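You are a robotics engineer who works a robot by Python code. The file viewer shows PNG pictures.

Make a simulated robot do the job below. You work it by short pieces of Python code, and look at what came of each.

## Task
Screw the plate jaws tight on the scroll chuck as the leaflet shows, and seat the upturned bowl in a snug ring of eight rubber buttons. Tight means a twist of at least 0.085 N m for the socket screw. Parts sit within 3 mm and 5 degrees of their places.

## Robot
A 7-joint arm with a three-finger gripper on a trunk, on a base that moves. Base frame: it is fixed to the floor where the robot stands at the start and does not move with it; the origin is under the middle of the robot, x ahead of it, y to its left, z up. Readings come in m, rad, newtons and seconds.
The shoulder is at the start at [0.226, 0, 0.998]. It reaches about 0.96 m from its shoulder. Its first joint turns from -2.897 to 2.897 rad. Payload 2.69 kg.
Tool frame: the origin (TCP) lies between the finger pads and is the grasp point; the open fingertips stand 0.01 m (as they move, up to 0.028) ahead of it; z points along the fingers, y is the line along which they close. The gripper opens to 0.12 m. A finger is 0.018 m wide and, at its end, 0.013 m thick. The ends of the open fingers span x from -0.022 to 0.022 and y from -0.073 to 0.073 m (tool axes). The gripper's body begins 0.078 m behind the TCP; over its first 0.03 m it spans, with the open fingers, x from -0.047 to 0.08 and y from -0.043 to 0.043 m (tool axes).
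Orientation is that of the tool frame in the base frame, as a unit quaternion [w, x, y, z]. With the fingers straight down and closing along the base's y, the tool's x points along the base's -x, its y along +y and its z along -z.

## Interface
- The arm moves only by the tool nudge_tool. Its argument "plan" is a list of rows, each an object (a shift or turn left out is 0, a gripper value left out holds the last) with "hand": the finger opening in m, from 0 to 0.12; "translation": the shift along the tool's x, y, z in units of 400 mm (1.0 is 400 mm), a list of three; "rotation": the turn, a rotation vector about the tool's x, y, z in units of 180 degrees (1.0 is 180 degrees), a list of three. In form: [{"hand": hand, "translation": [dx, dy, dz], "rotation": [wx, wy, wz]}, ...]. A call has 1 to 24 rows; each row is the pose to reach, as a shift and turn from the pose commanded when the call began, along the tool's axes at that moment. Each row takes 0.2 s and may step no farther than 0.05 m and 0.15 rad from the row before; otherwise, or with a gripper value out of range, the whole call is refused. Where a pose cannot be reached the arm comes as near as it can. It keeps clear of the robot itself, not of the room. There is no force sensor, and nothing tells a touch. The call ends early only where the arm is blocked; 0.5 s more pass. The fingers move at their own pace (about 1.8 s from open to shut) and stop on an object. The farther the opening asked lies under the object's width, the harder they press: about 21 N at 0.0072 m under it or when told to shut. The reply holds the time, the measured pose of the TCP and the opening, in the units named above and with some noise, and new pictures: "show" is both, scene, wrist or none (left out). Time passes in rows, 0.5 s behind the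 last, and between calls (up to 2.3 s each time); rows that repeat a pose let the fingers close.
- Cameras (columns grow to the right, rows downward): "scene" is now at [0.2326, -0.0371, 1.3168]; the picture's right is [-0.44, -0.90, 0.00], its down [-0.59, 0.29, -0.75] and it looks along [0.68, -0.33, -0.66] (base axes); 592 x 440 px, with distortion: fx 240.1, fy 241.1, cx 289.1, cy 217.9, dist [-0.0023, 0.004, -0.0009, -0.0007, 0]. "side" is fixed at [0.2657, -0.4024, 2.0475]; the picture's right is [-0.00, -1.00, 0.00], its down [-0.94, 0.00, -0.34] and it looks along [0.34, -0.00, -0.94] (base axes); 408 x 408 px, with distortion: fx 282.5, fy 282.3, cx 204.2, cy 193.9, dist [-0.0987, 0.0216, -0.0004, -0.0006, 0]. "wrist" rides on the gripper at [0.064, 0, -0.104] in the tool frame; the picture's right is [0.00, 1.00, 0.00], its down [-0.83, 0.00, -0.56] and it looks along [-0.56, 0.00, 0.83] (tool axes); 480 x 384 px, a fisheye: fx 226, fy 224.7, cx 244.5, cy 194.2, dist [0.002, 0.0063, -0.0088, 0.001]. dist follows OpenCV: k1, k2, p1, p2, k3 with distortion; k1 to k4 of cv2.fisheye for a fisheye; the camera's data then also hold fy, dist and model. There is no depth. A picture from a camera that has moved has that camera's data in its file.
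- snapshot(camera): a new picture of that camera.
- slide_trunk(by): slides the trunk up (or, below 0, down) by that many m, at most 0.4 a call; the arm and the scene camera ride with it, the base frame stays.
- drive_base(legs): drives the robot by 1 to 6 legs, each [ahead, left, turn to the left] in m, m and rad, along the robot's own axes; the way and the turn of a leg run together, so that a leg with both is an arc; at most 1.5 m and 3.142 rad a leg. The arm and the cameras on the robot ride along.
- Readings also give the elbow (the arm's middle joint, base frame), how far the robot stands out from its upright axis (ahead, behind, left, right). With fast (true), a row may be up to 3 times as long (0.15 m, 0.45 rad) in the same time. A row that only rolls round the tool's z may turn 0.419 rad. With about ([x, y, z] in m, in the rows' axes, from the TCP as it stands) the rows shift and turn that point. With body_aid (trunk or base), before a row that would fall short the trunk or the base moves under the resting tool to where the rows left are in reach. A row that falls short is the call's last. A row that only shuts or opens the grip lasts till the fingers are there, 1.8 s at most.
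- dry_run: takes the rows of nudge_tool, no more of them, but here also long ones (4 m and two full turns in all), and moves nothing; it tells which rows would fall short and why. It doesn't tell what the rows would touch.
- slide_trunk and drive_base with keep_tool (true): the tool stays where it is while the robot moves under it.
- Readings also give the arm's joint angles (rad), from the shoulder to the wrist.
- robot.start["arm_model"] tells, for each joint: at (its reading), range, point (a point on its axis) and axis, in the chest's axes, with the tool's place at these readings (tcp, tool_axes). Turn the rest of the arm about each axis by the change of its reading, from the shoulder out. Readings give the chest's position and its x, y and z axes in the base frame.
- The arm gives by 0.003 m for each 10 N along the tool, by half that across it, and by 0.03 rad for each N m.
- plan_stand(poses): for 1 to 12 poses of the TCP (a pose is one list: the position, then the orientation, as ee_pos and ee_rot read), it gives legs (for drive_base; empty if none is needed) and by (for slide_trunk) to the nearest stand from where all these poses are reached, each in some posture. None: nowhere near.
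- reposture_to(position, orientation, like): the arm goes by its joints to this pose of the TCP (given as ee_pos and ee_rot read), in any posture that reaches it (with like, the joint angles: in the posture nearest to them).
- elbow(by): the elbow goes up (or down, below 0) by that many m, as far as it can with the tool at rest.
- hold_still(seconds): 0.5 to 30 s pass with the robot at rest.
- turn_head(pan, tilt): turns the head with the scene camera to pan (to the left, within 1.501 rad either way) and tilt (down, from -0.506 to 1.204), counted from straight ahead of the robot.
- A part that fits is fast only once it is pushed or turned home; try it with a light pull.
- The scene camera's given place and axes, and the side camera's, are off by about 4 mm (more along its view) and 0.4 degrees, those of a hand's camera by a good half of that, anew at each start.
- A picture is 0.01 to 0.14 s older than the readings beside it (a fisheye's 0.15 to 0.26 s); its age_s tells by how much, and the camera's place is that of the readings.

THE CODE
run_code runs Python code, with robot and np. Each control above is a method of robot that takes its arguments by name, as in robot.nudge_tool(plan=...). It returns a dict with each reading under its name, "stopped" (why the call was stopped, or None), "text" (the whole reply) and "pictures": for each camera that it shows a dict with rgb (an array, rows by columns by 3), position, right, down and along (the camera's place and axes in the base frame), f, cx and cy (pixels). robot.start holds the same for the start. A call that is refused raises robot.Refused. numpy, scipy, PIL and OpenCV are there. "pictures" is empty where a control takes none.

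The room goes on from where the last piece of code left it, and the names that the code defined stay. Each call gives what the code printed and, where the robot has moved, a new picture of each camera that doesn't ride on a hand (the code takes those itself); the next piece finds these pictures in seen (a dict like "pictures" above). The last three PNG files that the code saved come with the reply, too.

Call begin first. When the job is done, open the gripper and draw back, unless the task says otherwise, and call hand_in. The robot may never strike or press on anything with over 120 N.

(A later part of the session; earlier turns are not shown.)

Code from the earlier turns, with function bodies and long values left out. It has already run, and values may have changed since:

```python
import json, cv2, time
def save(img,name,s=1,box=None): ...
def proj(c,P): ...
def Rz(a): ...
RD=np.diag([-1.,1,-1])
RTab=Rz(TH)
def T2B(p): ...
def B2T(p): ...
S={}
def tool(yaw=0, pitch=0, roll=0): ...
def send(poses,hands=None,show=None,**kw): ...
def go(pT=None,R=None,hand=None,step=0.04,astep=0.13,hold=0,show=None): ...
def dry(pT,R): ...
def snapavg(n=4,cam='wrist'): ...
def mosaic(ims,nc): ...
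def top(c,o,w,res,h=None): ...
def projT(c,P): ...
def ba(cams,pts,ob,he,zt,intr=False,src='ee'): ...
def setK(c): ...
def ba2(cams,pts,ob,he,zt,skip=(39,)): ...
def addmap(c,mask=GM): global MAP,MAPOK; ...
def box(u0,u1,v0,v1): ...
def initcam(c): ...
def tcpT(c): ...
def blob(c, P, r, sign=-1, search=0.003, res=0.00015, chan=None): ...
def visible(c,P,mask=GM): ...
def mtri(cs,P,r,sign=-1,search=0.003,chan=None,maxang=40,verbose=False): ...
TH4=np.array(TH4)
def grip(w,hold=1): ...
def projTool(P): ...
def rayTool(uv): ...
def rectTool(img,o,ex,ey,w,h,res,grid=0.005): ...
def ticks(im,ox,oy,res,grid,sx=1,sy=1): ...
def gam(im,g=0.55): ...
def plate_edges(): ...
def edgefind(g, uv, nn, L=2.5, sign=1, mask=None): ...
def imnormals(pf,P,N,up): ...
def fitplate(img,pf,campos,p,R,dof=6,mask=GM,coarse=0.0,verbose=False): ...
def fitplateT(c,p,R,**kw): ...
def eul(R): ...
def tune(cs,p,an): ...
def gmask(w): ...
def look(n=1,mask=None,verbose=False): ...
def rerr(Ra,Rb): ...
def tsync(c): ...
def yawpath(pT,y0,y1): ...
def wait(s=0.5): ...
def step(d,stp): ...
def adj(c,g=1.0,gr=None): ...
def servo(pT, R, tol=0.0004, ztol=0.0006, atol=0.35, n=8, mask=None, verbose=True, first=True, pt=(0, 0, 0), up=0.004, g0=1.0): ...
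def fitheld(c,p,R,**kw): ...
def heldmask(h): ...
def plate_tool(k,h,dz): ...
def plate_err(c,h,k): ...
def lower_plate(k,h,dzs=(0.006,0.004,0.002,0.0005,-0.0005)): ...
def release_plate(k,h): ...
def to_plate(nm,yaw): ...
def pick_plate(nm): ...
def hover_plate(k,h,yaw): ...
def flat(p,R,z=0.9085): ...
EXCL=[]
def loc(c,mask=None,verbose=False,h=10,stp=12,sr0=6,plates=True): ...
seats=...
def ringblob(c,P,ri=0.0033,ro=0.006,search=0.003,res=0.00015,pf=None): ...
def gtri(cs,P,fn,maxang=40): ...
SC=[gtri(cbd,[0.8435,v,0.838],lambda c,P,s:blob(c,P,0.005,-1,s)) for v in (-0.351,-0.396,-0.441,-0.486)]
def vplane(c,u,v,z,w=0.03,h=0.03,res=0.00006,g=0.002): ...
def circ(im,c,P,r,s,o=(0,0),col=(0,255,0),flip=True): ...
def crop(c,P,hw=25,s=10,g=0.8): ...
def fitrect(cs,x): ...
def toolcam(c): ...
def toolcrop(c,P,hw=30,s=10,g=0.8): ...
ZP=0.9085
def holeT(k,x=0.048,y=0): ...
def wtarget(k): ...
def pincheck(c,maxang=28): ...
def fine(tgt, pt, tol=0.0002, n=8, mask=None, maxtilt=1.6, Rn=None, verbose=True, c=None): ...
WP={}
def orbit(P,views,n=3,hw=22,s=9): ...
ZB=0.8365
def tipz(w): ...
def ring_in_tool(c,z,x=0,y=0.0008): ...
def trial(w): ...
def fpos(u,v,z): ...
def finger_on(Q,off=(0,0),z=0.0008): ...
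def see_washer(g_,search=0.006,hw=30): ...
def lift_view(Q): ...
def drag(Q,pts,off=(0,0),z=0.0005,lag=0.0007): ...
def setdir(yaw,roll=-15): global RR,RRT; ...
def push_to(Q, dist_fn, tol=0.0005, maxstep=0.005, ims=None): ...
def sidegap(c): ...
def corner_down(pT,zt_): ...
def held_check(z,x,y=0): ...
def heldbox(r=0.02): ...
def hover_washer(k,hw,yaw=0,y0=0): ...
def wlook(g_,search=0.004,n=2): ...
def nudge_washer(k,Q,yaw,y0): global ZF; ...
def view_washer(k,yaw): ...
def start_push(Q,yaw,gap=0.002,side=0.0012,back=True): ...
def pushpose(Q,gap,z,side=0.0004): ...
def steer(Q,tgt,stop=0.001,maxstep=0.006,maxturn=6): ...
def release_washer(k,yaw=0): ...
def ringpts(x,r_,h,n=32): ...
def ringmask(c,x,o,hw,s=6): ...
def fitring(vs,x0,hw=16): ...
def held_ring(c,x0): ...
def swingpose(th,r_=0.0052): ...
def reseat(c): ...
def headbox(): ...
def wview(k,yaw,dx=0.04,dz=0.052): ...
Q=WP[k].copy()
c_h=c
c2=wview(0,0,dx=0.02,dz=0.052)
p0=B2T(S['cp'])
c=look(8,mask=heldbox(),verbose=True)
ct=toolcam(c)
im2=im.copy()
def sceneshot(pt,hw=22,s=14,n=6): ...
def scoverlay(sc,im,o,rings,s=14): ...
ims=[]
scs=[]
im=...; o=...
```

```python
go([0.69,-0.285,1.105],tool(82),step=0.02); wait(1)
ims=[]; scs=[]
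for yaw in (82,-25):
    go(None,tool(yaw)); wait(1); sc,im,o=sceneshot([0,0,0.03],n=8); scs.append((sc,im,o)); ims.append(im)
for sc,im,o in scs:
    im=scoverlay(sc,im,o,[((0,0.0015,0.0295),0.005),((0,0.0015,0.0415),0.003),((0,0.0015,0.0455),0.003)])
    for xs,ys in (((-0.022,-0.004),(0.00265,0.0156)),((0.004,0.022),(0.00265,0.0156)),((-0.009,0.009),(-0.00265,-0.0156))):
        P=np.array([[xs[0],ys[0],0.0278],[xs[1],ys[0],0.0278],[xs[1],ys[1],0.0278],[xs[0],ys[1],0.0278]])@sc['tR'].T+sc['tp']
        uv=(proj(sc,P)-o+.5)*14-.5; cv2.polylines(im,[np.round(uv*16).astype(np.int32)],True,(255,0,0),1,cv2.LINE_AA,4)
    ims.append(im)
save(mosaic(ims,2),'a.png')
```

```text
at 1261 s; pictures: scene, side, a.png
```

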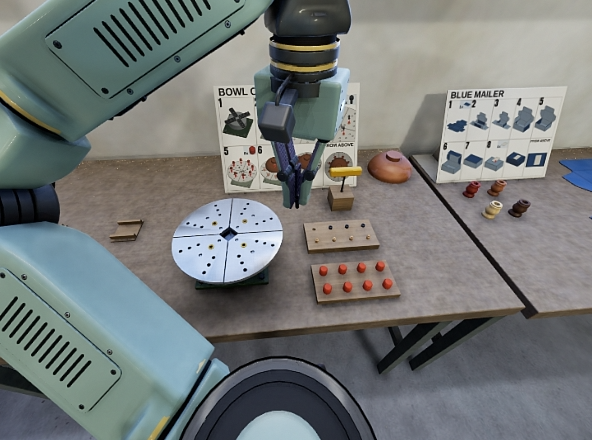

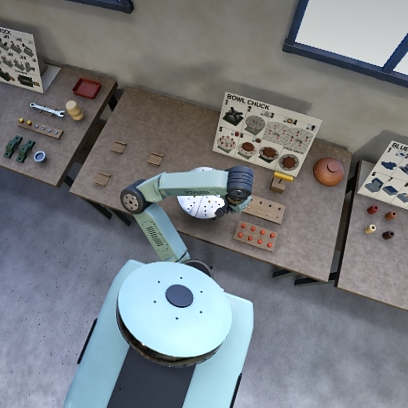

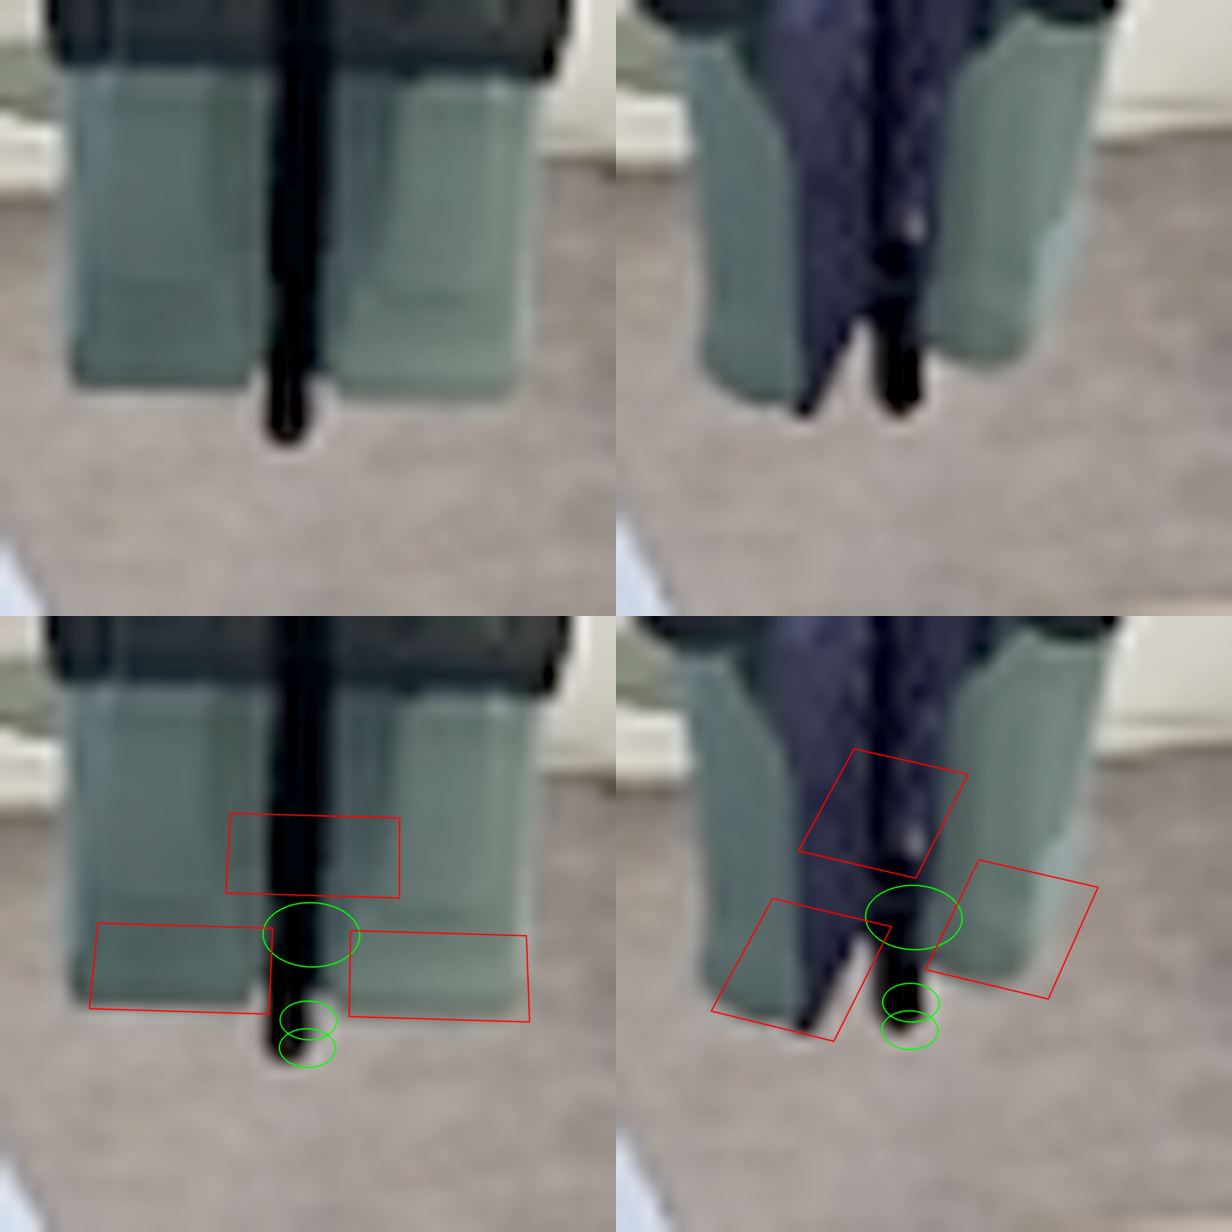

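```python
TIP=np.array([-0.0006,0.0015,0.046])
go([0.80,-0.22,1.04],tool(0),step=0.03)
c=wview(0,0,dx=0.03,dz=0.062)
R=tool(0,-2); RT=RTab.T@R; print(RT@np.array([-0.04,0,1]))
def hovertip(P,R,h,tol=0.0006,n=6,g0=0.5,verbose=True):
    RT=RTab.T@R; return servo(np.array([P[0],P[1],h])-RT@TIP,R,tol=tol,ztol=0.0007,atol=0.6,mask=heldbox(),pt=TIP,g0=g0,n=n,verbose=verbose,up=0.003)
A=0.5*(WP[0]+holeT(0))
go(np.array([A[0],A[1],ZP+0.016])-RT@TIP,R,step=0.01)
c=hovertip(A,R,ZP+0.0016+0.004)
c=look(4,mask=heldbox()); Q=WP[0].copy(); Q[2]=ZP+0.0016
im,o=crop(c,Q,20,12,0.6); im2=im.copy(); circ(im2,c,Q,0.006,12,o); circ(im2,c,Q,0.0032,12,o); circ(im2,c,c['T']+c['TR']@TIP,0.002,12,o,(255,0,0))
save(mosaic([im,im2],2),'a.png')
```

```text
loc n 144 550 mad 0.065 d [-0.1996  0.1199  0.3818] [-0.0123  0.0077  0.0171] sig [0.0366 0.0396 0.0233]
   3 [-0.54  0.65  0.  ] [ 0.    0.   -0.25]   2 [-0.48  0.68  0.  ] [0.   0.   0.17]   1 [0.05 0.14 0.  ] [0.   0.   0.32]   0 [-0.05  0.88  0.  ] [0.   0.   0.07]
washer - thread [-1.5106  0.4506] - hole [-1.4445 -0.3635] 0.047949668
[ 0.0051  0.     -1.0008]
 servo 0 e mm [-0.66  0.06 -0.1 ] deg [-0.24 -0.03 -0.11] n 143
 servo 1 e mm [-0.64  0.08 -0.22] deg [-0.24 -0.03 -0.1 ] n 144
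 servo 2 e mm [ 0.27 -0.27 -0.04] deg [ 0.27 -0.11 -0.09] n 150
at 1270 s; pictures: scene, side, a.png
```

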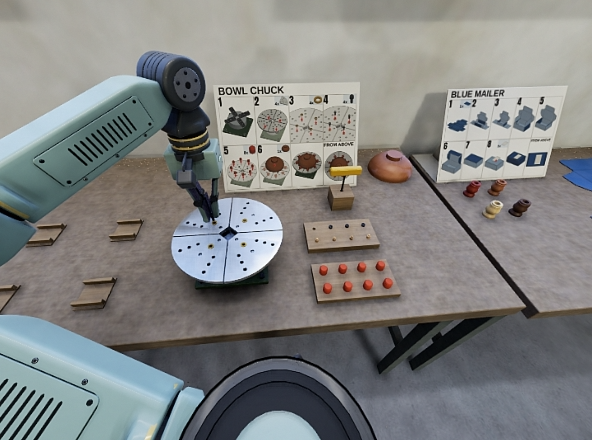

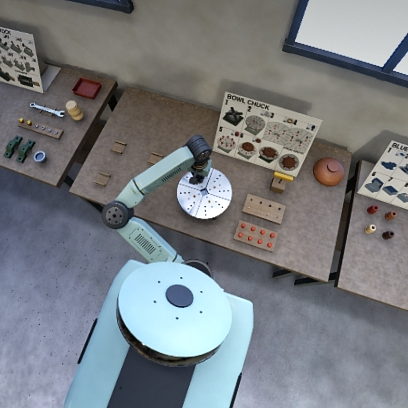

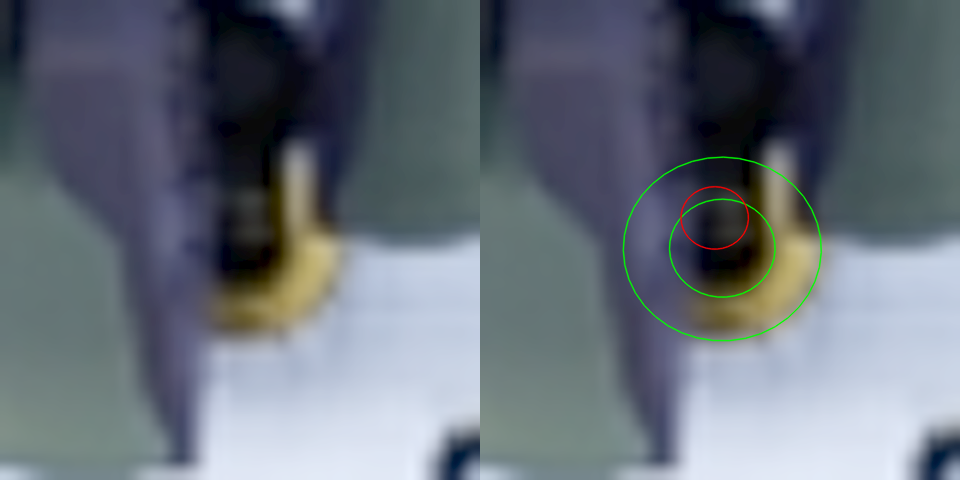

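```python
def tipto(P,h,R,step=0.0015,n=1,g=0.0):
    RT=RTab.T@R; t=np.array([P[0],P[1],h]); go(t-RT@TIP,R,step=step); wait(0.5); c=look(n,mask=heldbox())
    e=c['T']+c['TR']@TIP-t; c['e']=e; print('h-ZP %.1f'%((h-ZP)*1e3),'true-cmd',np.round(e*1e3,2),'rot',np.round(rerr(c['TR'],RT),2),'w',S['w'])
    if g: S['cp']=S['cp']+g*T2B(np.r_[e[:2],0])
    return c
ims=[]
for h,P in ((0.002,A),(0.0003,A),(-0.0012,0.5*(A+holeT(0))),(-0.003,holeT(0)),(-0.005,0.5*(holeT(0)+TH4[0])),(-0.007,TH4[0]+[0,0.0003,0])):
    c=tipto(P,ZP+h,R); ims.append(crop(c,Q,20,8,0.6)[0])
    if c['e'][2]>0.0012: break
save(mosaic(ims,3),'a.png')
```

```text
h-ZP 2.0 true-cmd [-0.29  0.22  0.86] rot [-0.26  0.08  0.08] w 0.0053
h-ZP 0.3 true-cmd [-0.17  1.18  0.45] rot [-0.26  0.08  0.09] w 0.0053
h-ZP -1.2 true-cmd [0.51 0.96 0.56] rot [-0.25  0.08  0.09] w 0.0053
h-ZP -3.0 true-cmd [0.15 0.51 0.99] rot [-0.25  0.11  0.1 ] w 0.0053
h-ZP -5.0 true-cmd [0.04 0.89 0.4 ] rot [-0.24  0.07  0.09] w 0.0053
h-ZP -7.0 true-cmd [-0.09  0.06  0.34] rot [-0.24  0.1   0.09] w 0.0053
at 1277 s; pictures: scene, side, a.png
```

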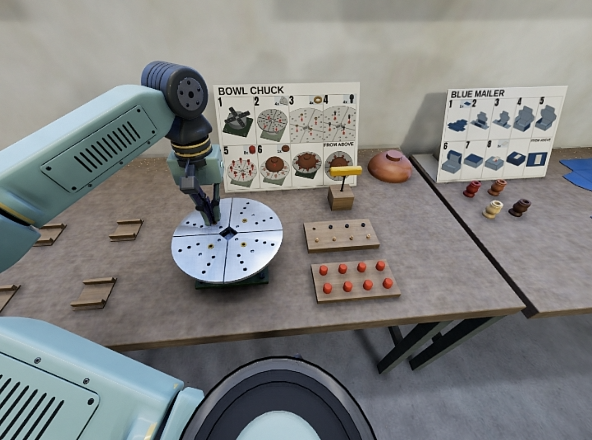

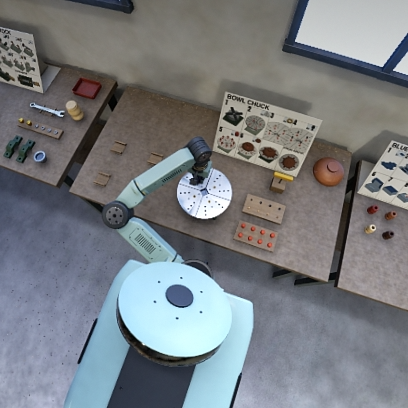

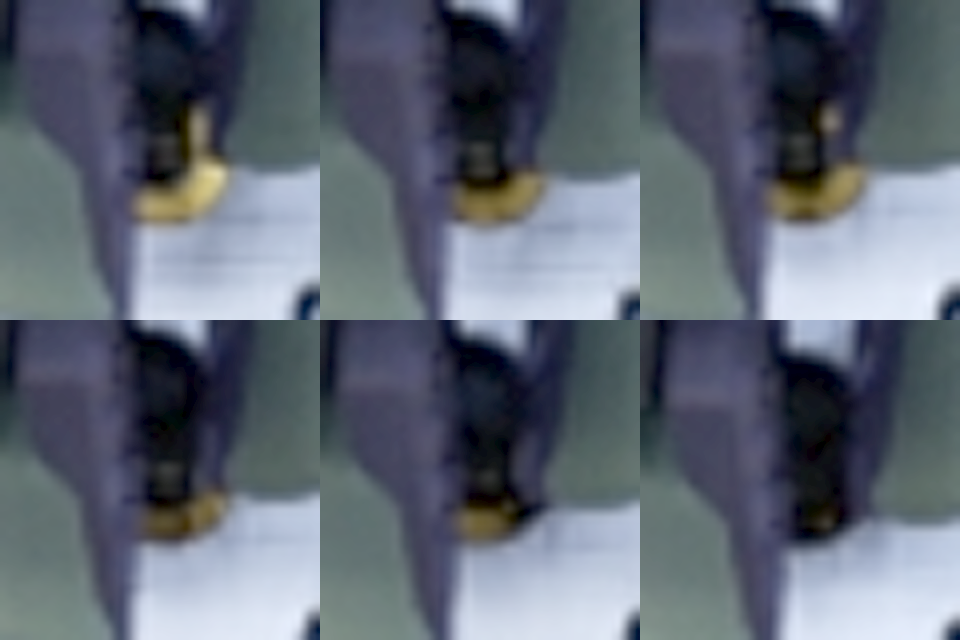

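```python
P=TH4[0]+[0,0.0002,0]
for h in (-0.008,-0.009,-0.010,-0.011,-0.012,-0.013):
    c=tipto(P,ZP+h,R)
    if c['e'][2]>0.0014: break
ct=toolcam(c); im,o=crop(ct,RD@[0,0.001,0.034],20,16,0.5); im2=im.copy()
for z,r_ in ((0.0235,.005),(0.0295,.005)): circ(im2,ct,RD@[0,0.0015,z],r_,16,o)
save(mosaic([im,im2],2),'a.png')
```

```text
h-ZP -8.0 true-cmd [-0.11  0.14  0.35] rot [-0.25  0.1   0.08] w 0.0053
h-ZP -9.0 true-cmd [-0.45 -0.28 -0.01] rot [-0.3   0.15  0.08] w 0.0053
h-ZP -10.0 true-cmd [-0.58 -0.14  0.19] rot [-0.37  0.11  0.06] w 0.0053
h-ZP -11.0 true-cmd [-0.69 -0.31  0.29] rot [-0.29  0.23  0.08] w 0.0053
h-ZP -12.0 true-cmd [-0.64 -0.34  1.28] rot [-0.34  0.11  0.06] w 0.0053
h-ZP -13.0 true-cmd [-0.63 -0.36  2.27] rot [-0.35  0.07  0.06] w 0.0053
at 1282 s; pictures: scene, side, a.png
```

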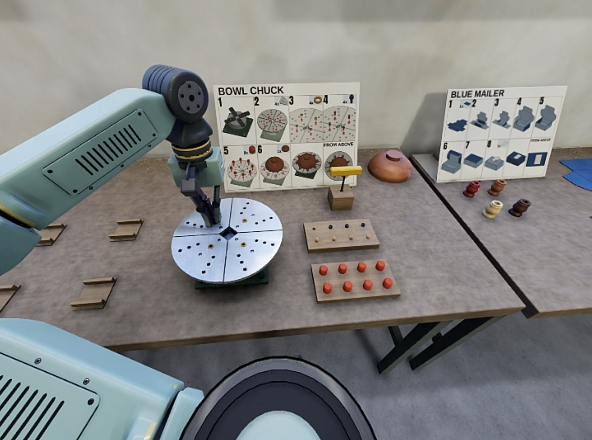

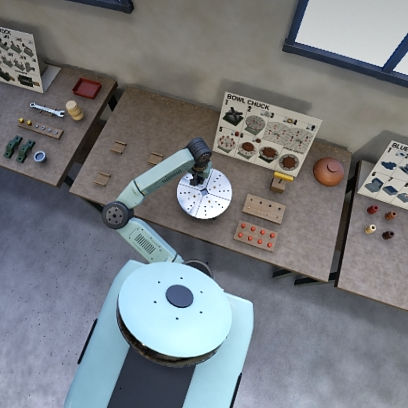

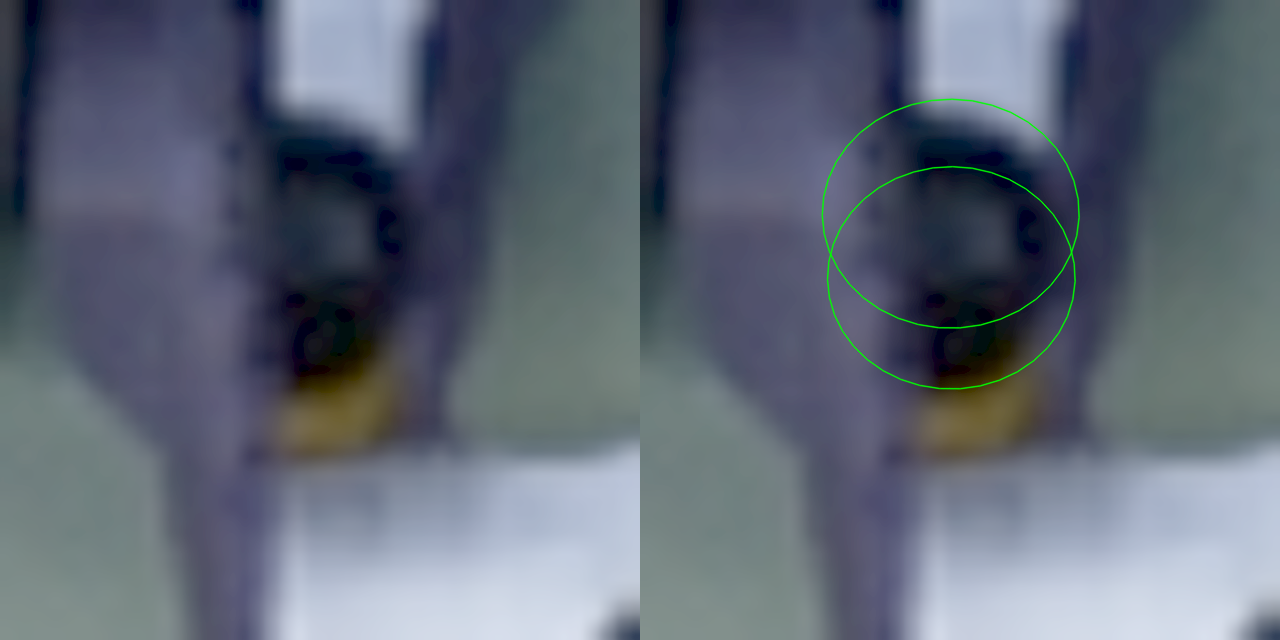

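```python
print([j['range'] for j in robot.start['arm_model']['joints']] if 'joints' in robot.start['arm_model'] else robot.start['arm_model'])
print(S['q'])
def turn(ax,deg,dz=0,astep=0.14,hand=None):
    n=int(np.ceil(abs(np.radians(deg))/astep)); a=T2B([ax[0],ax[1],0]); p0=S['cp'].copy(); R0=S['cR'].copy(); ps=[]
    for i in range(1,n+1):
        Rr=Rz(np.radians(deg)*i/n); ps.append((a+Rr@(p0-a)+[0,0,dz*i/n],Rr@R0))
    while ps:
        ch,ps=ps[:22],ps[22:]; send(ch,[hand]*len(ch))
        if S['bad']: raise RuntimeError('short')
def yawof(RT): return np.degrees(np.arctan2(-RT[0,1],RT[1,1]))
def tipstate(ax,pt=None,n=1):
    pt=TIP if pt is None else pt
    wait(0.5); c=look(n,mask=heldbox()); t=c['T']+c['TR']@pt; tc=B2T(S['cp']+S['cR']@pt); c['tip']=t; c['lag']=t-tc
    print('yaw %.1f'%yawof(c['TR']),'tip-ax',np.round((t-ax)[:2]*1e3,2),'h %.2f'%((t[2]-ZP)*1e3),'true-cmd',np.round((t-tc)*1e3,2),'rot',np.round(rerr(c['TR'],RTab.T@S['cR']),2),'w',S['w'],'j7 %.2f'%S['q'][6],'n',c['n']); return c
go(B2T(S['cp'])+[0,0,0.0015])
S['cp']=S['cp']+T2B([-0.0005,-0.0003,0]); AX=B2T(S['cp']+S['cR']@TIP); print(AX-TH4[0])
c=tipstate(AX)
for i in range(3):
    turn(AX,90); c=tipstate(AX)
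```

```text
{'at': [0.31678, 2.119, 0.8683, 1.78949, 0.80338, 2.00975, 0.64979], 'range': [[-2.86234, 2.86234], [-1.15192, 2.16421], [-2.56563, 2.56563], [0.03491, 2.56563], [-2.86234, 2.86234], [-2.00713, 2.00713], [-3.00197, 3.00197]], 'point': [[0.1, 0.0, 0.1], [0.1, 0.0, 0.0], [0.1876, -0.0287, 0.0563], [0.3723, -0.1176, 0.2071], [0.3129, -0.1946, 0.2782], [0.1366, -0.3287, 0.3823], [0.1365, -0.3287, 0.3123]], 'axis': [[0.0, 0.0, -1.0], [-0.3115, -0.9502, 0.0], [0.811, -0.2658, 0.5212], [0.1767, -0.7379, -0.6513], [-0.7205, -0.5479, 0.4252], [0.6053, -0.796, 0.0001], [-0.0001, -0.0002, -1.0]], 'slides': [False, False, False, False, False, False, False], 'tcp': [0.1365, -0.3288, 0.1469], 'tool_axes': [[-1.0, -0.0003, 0.0001], [-0.0003, 1.0, -0.0002], [-0.0001, -0.0002, -1.0]]}
[-1.302  1.822  1.239  1.939  1.18   1.801  2.429]
[-0.0005 -0.0001 -0.0034]
yaw 0.1 tip-ax [-0.16 -0.07] h -10.71 true-cmd [-0.16 -0.07  0.79] rot [-0.35  0.06  0.05] w 0.0053 j7 2.43 n 122
yaw 90.0 tip-ax [-0.05  0.18] h -10.78 true-cmd [-0.05  0.18  0.72] rot [-0.42  0.01  0.02] w 0.0084 j7 0.93 n 172
yaw 179.8 tip-ax [ 0.15 -0.  ] h -10.89 true-cmd [ 0.15 -0.    0.61] rot [ 0.08  0.21 -0.24] w 0.0067 j7 -0.66 n 197
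yaw -90.0 tip-ax [0.55 0.44] h -10.74 true-cmd [0.55 0.44 0.76] rot [-0.22  0.17  0.03] w 0.0096 j7 -2.25 n 213
at 1293 s; pictures: scene, side
```

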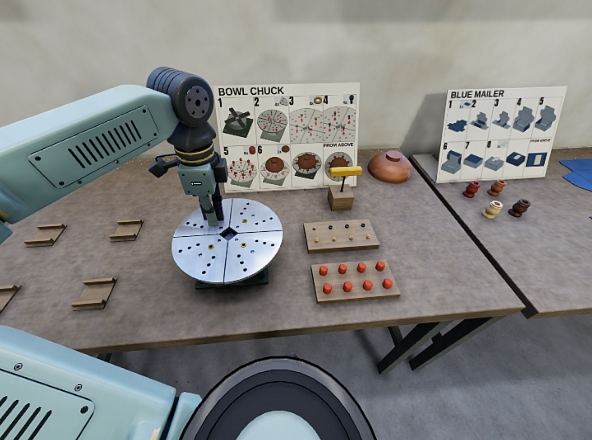

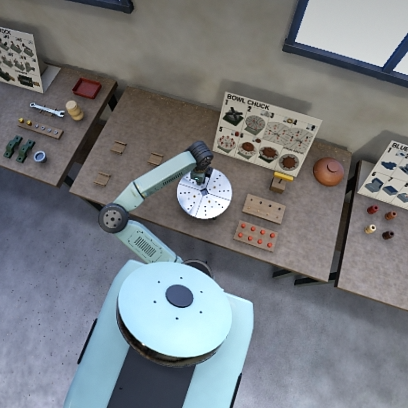

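```python
c=look(6,mask=heldbox()); print(S['w'])
ct=toolcam(c); im,o=crop(ct,RD@[0,0.001,0.034],24,14,0.5); im2=im.copy()
for z,r_ in ((0.0235,.005),(0.0295,.005)): circ(im2,ct,RD@[0,0.0015,z],r_,14,o)
save(mosaic([im,im2],2),'a.png'); save(c['rgb'][::-1,::-1],'b.png',2); print(seats(c).keys())
```

```text
0.0096
   3 [ 1.11 -0.41  0.  ] [ 0.    0.   -2.14]   2 [-0.66  0.17  0.  ] [0.   0.   0.52]   1 [0.28 0.01 0.  ] [0.   0.   0.18]   0 [-0.3   0.48  0.  ] [ 0.    0.   -0.12]
dict_keys([3, 2, 1, 0])
at 1293 s; pictures: a.png, b.png
```

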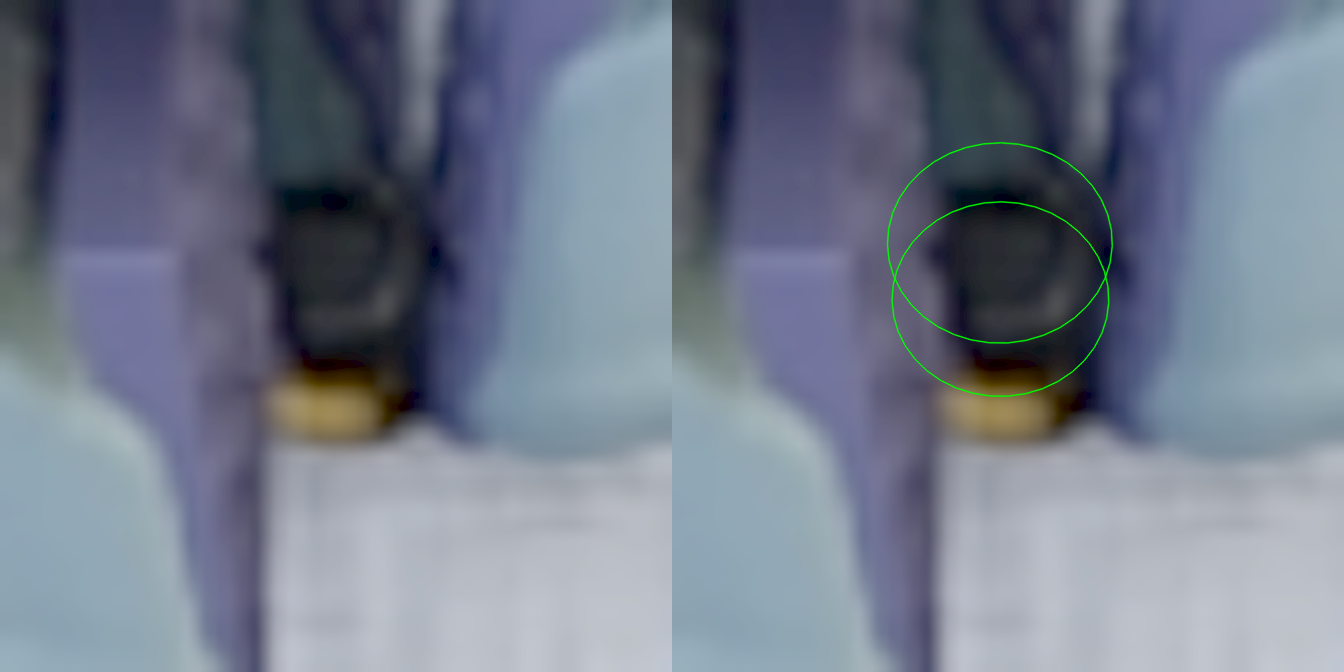

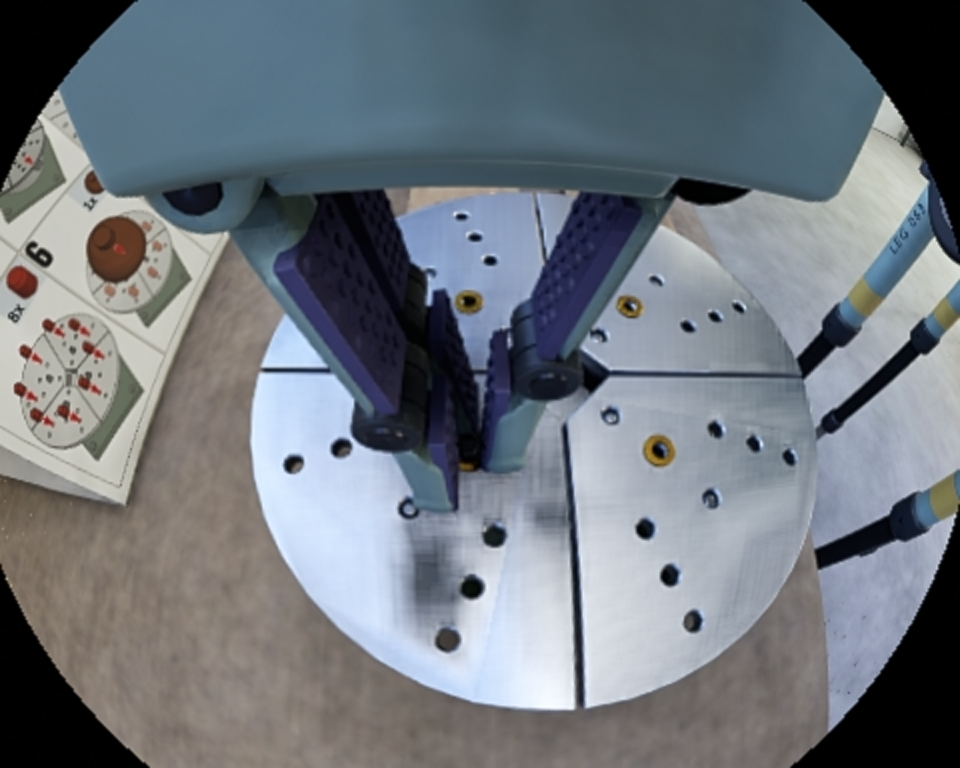

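```python
go(B2T(S['cp'])+[0,0,0.0006])
grip(0.02,2); wait(0.5); c=look(6); print(S['w'])
H=np.array([TH4[0][0],TH4[0][1],ZP+0.0016+0.0042+0.006])
im,o=crop(c,H,22,14,0.5); im2=im.copy(); circ(im2,c,H,0.005,14,o); circ(im2,c,H-[0,0,0.006],0.005,14,o); circ(im2,c,[H[0],H[1],ZP+0.0016],0.006,14,o,(255,0,0))
save(mosaic([im,im2],2),'a.png'); save(c['rgb'][::-1,::-1],'b.png',2)
```

```text
0.0194
at 1295 s; pictures: scene, side, a.png, b.png
```

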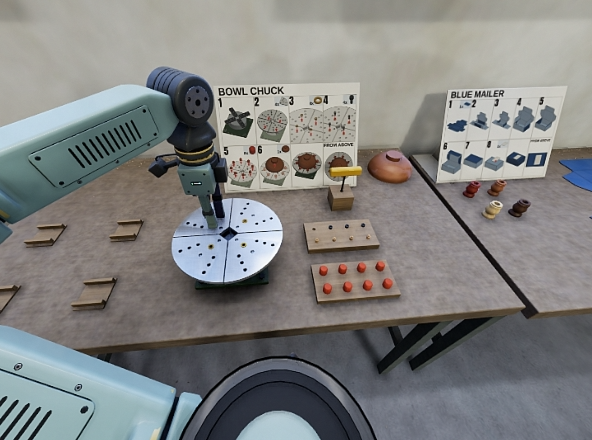

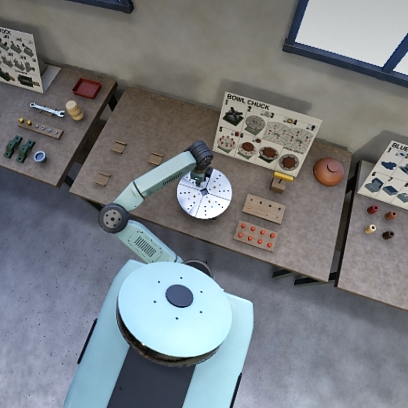

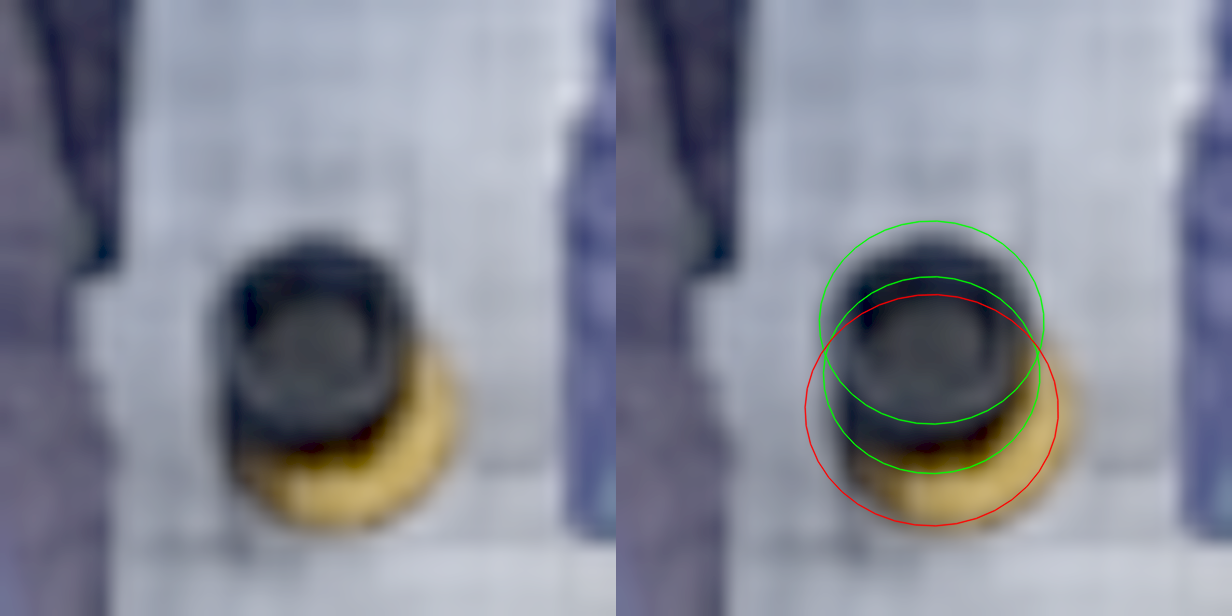

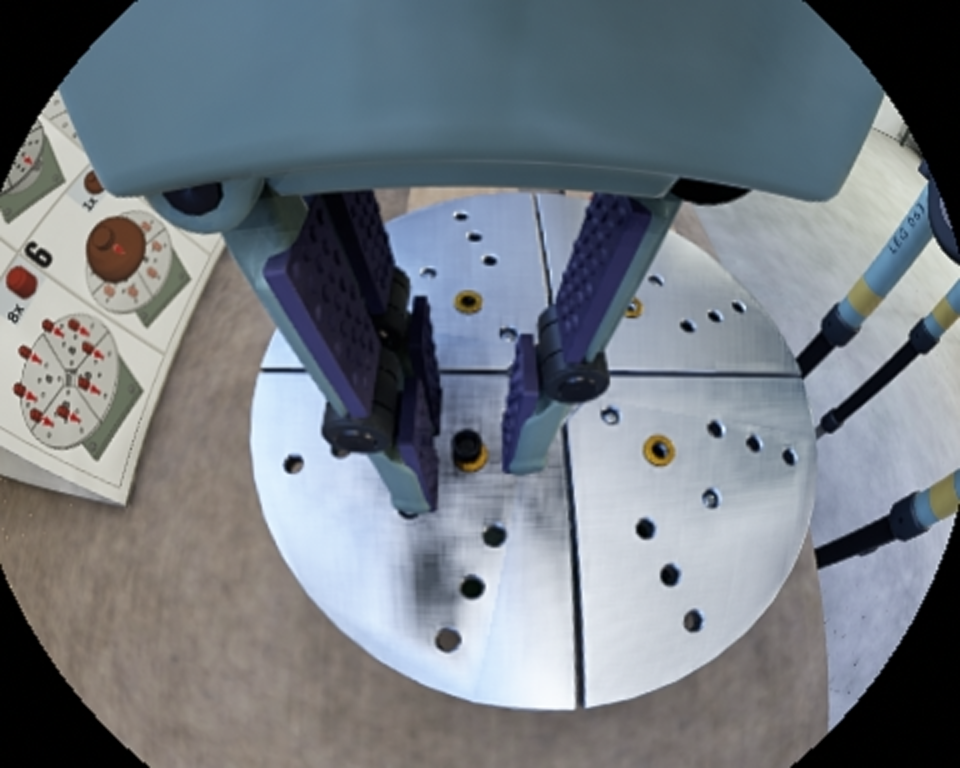

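```python
EXCL[0]=(wtarget(0),0.009,0.014)
go(B2T(S['cp'])+[0,0,0.02],step=0.01)
def headview(k,yaw,dx=0.045,n=8,zt=0.9085+0.016,hand=0.04):
    RT=RTab.T@tool(yaw); P=TH4[k]-RT@[dx,0,0]; P[2]=zt+0.0294
    go(P,tool(yaw),hand=hand,step=0.02); wait(1); c=look(n); adj(c,0.5); return c
hv=[]
for yaw,dx in ((270,0.045),(180,0.045),(90,0.045),(0,0.045),(0,0.064),(0,0.0)):
    hv.append(headview(0,yaw,dx))
ims=[gam(top(c,H,0.02,0.00005),0.5) for c in hv]
save(mosaic(ims,3),'a.png')
```

```text
at 1314 s; pictures: scene, side, a.png
```

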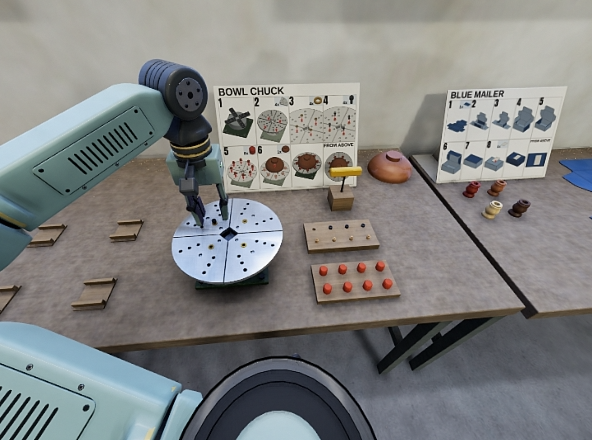

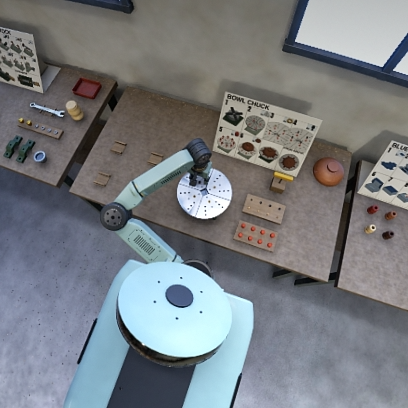

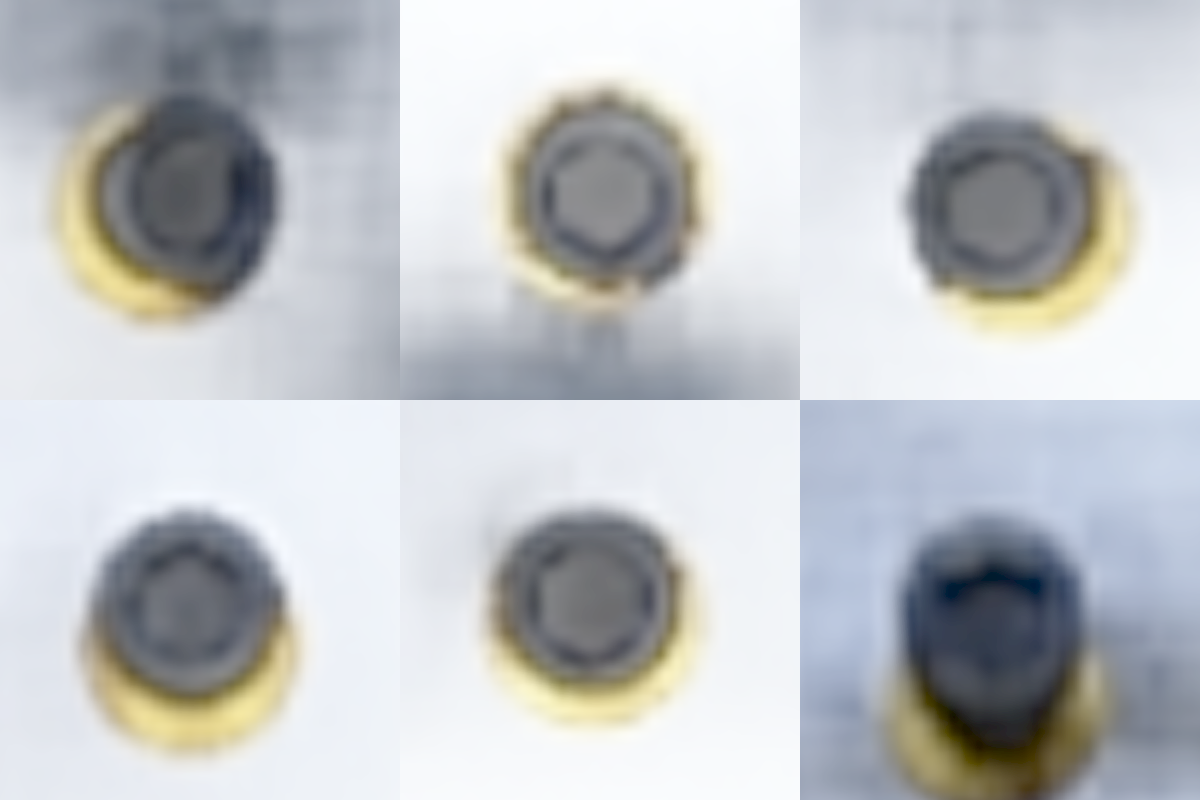

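```python
def pick_screw(i):
    s=np.array(SC[i]); p0=B2T(S['cp']); go([p0[0],p0[1],0.985],step=0.02)
    go([s[0],s[1],0.985],tool(0),hand=0.016); go([s[0],s[1]-0.0013,ZB+0.0287+0.02],step=0.02); wait(0.7); c=look(2,verbose=True); adj(c)
    pT=np.array([s[0],s[1]-0.0013,ZB+tipz(0.016)+0.0003])
    c=servo(pT+[0,0,0.008],tool(0),tol=0.0008,ztol=0.001,atol=0.6,pt=(0,0,0.026),g0=0.6,n=4,verbose=False)
    c=servo(pT,tool(0),tol=0.0005,ztol=0.0005,atol=0.5,pt=(0,0,0.026),g0=0.4,n=8,up=0.003,verbose=False)
    c=fine([s[0],s[1]],(0,0.0013,0.026),tol=0.0003,n=5,Rn=tool(0),maxtilt=0.8,c=c,verbose=False); print('grasp err',c['e']*1e3,c['T'][2]-pT[2],rerr(c['TR'],RTab.T@tool(0)))
    ims=[crop(c,s,20,8,0.6)[0]]
    grip(0.0095,2); grip(0.006,2); grip(0.0028,2); wait(0.5); print('w',S['w'])
    p=B2T(S['cp']); go(p+[0,0,0.018],step=0.003); go([p[0],p[1],0.93],step=0.015); print('w',S['w'])
    go([0.90,-0.30,0.99],step=0.03); wait(0.7); c=look(6,mask=heldbox()); adj(c); print('w',S['w'])
    ct=toolcam(c); im,o=crop(ct,RD@[0,0.001,0.034],20,16,0.6); im2=im.copy()
    for z,r_ in ((0.0235,.005),(0.0295,.005),(0.0415,.003),(0.0455,.003)): circ(im2,ct,RD@[0,0.0015,z],r_,16,o)
    save(mosaic([im,im2],2),'a.png'); save(ims[0],'b.png'); return c
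c=pick_screw(1)
```

```text
loc n 245 0 mad 0.083 d [-0.0252  0.7402 -0.0964] [0.0095 0.0996 0.1008] sig [0.0175 0.0273 0.0141]
grasp err [ 0.1268 -0.1955  0.    ] 0.00014121034635949936 [-0.1666  0.0816  0.0482]
w 0.0051
w 0.0051
w 0.0051
at 1329 s; pictures: scene, side, a.png, b.png
```

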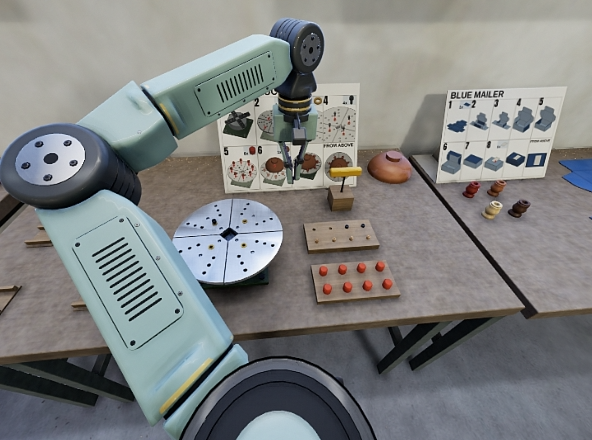

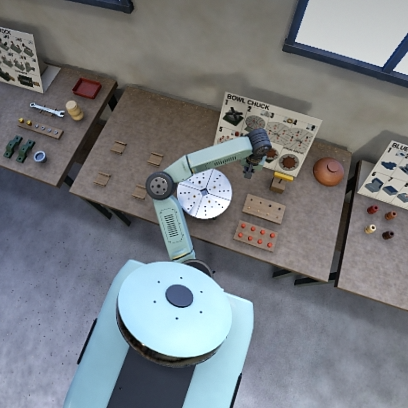

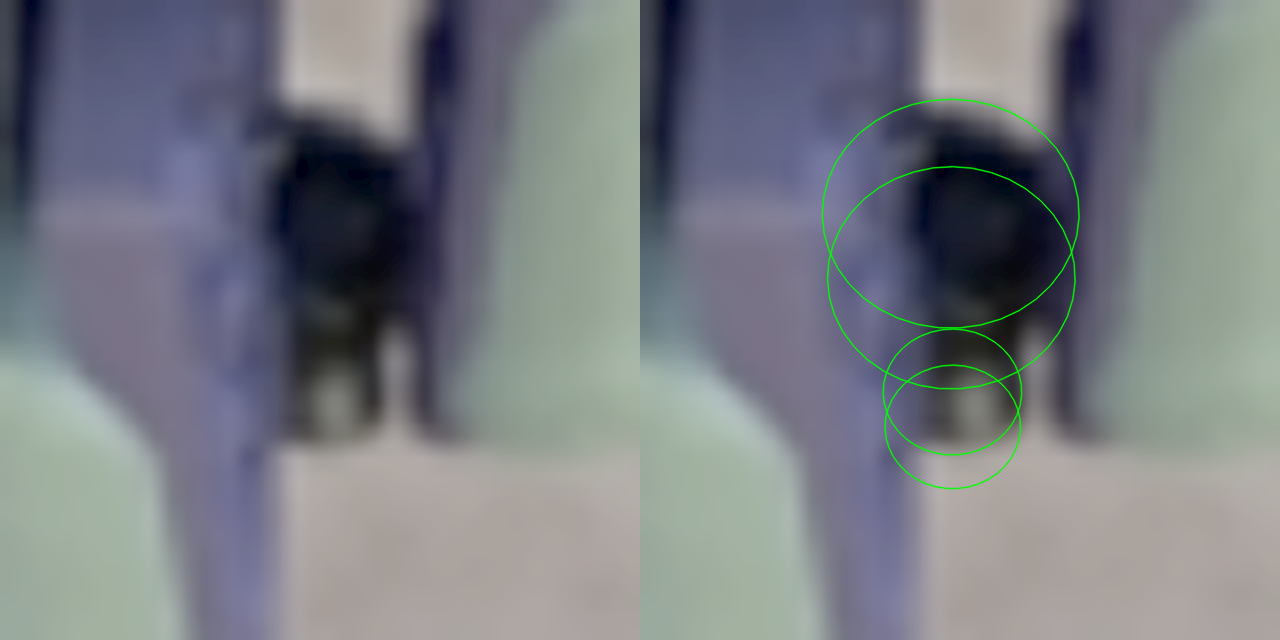

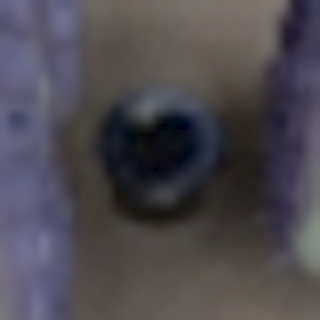

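```python
TIP=np.array([-0.0004,0.0015,0.046]); B0=np.array([-0.00015,0.0003,0])
def insert_screw(k):
    R=tool(0,-1); RT=RTab.T@R; t=wtarget(k)
    go(t+[0.03,0,0.09],tool(0),step=0.03)
    c=wview(k,0,dx=0.03,dz=0.064)
    A=0.5*(WP[k]+holeT(k)); Hh=holeT(k); Tt=TH4[k]+B0; Q=WP[k].copy(); Q[2]=ZP+0.0016
    go(np.array([A[0],A[1],ZP+0.016])-RT@TIP,R,step=0.01)
    c=hovertip(A,R,ZP+0.0016+0.004,verbose=False)
    ims=[]
    for h,P in ((0.002,A),(0.0003,A),(-0.0012,0.5*(A+Hh)),(-0.003,Hh),(-0.005,0.5*(Hh+Tt)),(-0.007,Tt),(-0.0085,Tt),(-0.010,Tt),(-0.011,Tt),(-0.012,Tt),(-0.013,Tt)):
        c=tipto(P,ZP+h,R,g=0.3 if h>-0.008 else 0); ims.append(crop(c,Q,20,6,0.6)[0])
        if c['e'][2]>0.0015: break
    print('stopped at h',(h+c['e'][2])*1e3); save(mosaic(ims,6),'a.png'); return h+c['e'][2]
def letgo(k):
    go(B2T(S['cp'])+[0,0,0.001]); grip(0.02,2); wait(0.5); c=look(4); EXCL[k]=(wtarget(k),0.009,0.014)
    H=np.array([TH4[k][0],TH4[k][1],ZP+0.0118]); im,o=crop(c,H,22,10,0.5); im2=im.copy(); circ(im2,c,H,0.0047,10,o); circ(im2,c,H-[0,0,0.006],0.0047,10,o); circ(im2,c,[H[0],H[1],ZP+0.0016],0.006,10,o,(255,0,0))
    go(B2T(S['cp'])+[0,0,0.02],step=0.005); c=headview(k,0,0.06,n=6)
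    save(mosaic([im,im2,gam(top(c,H,0.022,0.00005),0.5)],3),'b.png')
print([np.round(e[0],3) for e in EXCL])
h=insert_screw(1)
if -0.0118<h<-0.0097: letgo(1)
```

```text
[array([ 0.818, -0.115,  0.908]), array([ 0.75 , -0.115,  0.908]), array([ 0.75 , -0.183,  0.908]), array([ 0.818, -0.183,  0.908])]
loc n 121 496 mad 0.060 d [0.2422 0.4096 0.071 ] [-0.0031 -0.0972 -0.0131] sig [0.0431 0.0441 0.0475]
   3 [-0.49  0.25  0.  ] [0.   0.   0.11]   2 [-0.45  0.44  0.  ] [0.   0.   0.06]   1 [0.1  0.15 0.  ] [0.   0.   0.29]   0 [-0.02  0.29  0.  ] [ 0.    0.   -0.36]
washer - thread [-0.2071 -0.3531] - hole [-0.3059 -0.4929] 0.045459498
h-ZP 2.0 true-cmd [0.19 0.15 0.63] rot [-0.01  0.14 -0.01] w 0.0051
h-ZP 0.3 true-cmd [ 0.17 -0.87  0.25] rot [ 0.01  0.15 -0.  ] w 0.0051
h-ZP -1.2 true-cmd [0.25 0.24 0.35] rot [-0.02  0.15 -0.  ] w 0.0051
h-ZP -3.0 true-cmd [0.17 0.06 0.76] rot [-0.    0.16 -0.01] w 0.0051
h-ZP -5.0 true-cmd [0.28 0.01 0.64] rot [-0.02  0.16  0.01] w 0.0051
h-ZP -7.0 true-cmd [0.03 0.37 1.27] rot [-0.02  0.16 -0.  ] w 0.0051
h-ZP -8.5 true-cmd [-0.03  0.37  0.6 ] rot [-0.    0.16 -0.  ] w 0.0051
h-ZP -10.0 true-cmd [-0.23 -0.2   0.06] rot [-0.   0.2  0. ] w 0.0051
h-ZP -11.0 true-cmd [-0.34 -0.36  0.42] rot [ 0.01  0.16 -0.  ] w 0.0051
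h-ZP -12.0 true-cmd [-0.32 -0.37  1.37] rot [0.03 0.15 0.01] w 0.0051
h-ZP -13.0 true-cmd [-0.29 -0.39  2.31] rot [0.06 0.12 0.02] w 0.0051
stopped at h -10.69351220460456
at 1358 s; pictures: scene, side, a.png, b.png
```

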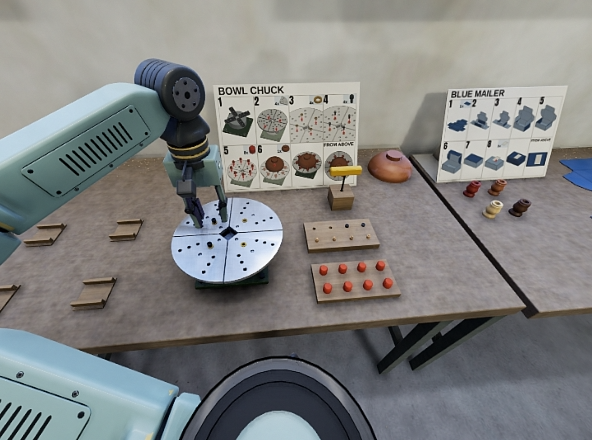

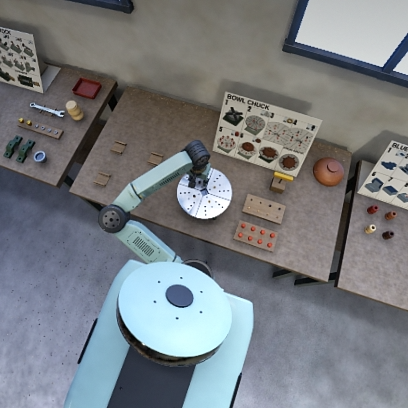

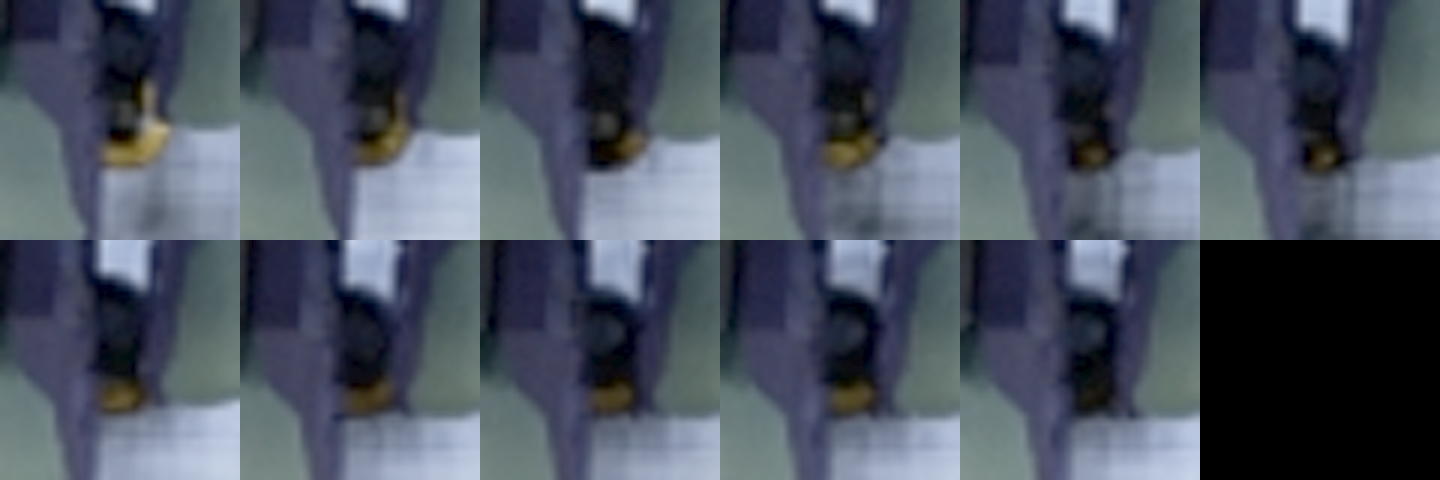

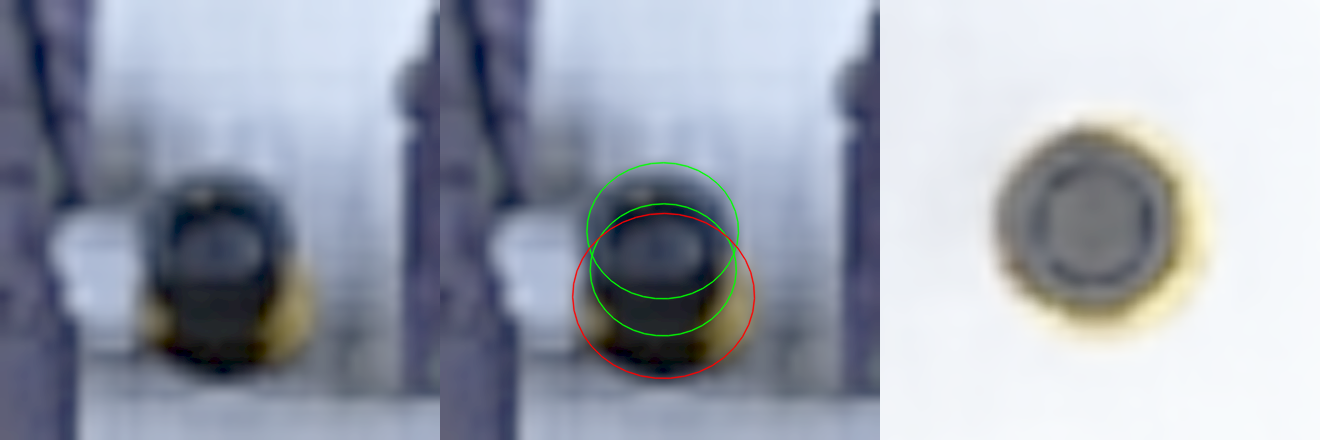

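```python
c=pick_screw(2)
```

```text
loc n 273 0 mad 0.074 d [-0.0354  0.6124 -0.0687] [0.0772 0.0164 0.0549] sig [0.0166 0.0233 0.0119]
grasp err [-0.2426  0.1982  0.    ] -0.00011255092129192068 [ 0.3473 -0.0233  0.0584]
w 0.0059
w 0.0059
w 0.0059
at 1380 s; pictures: scene, side, a.png, b.png
```

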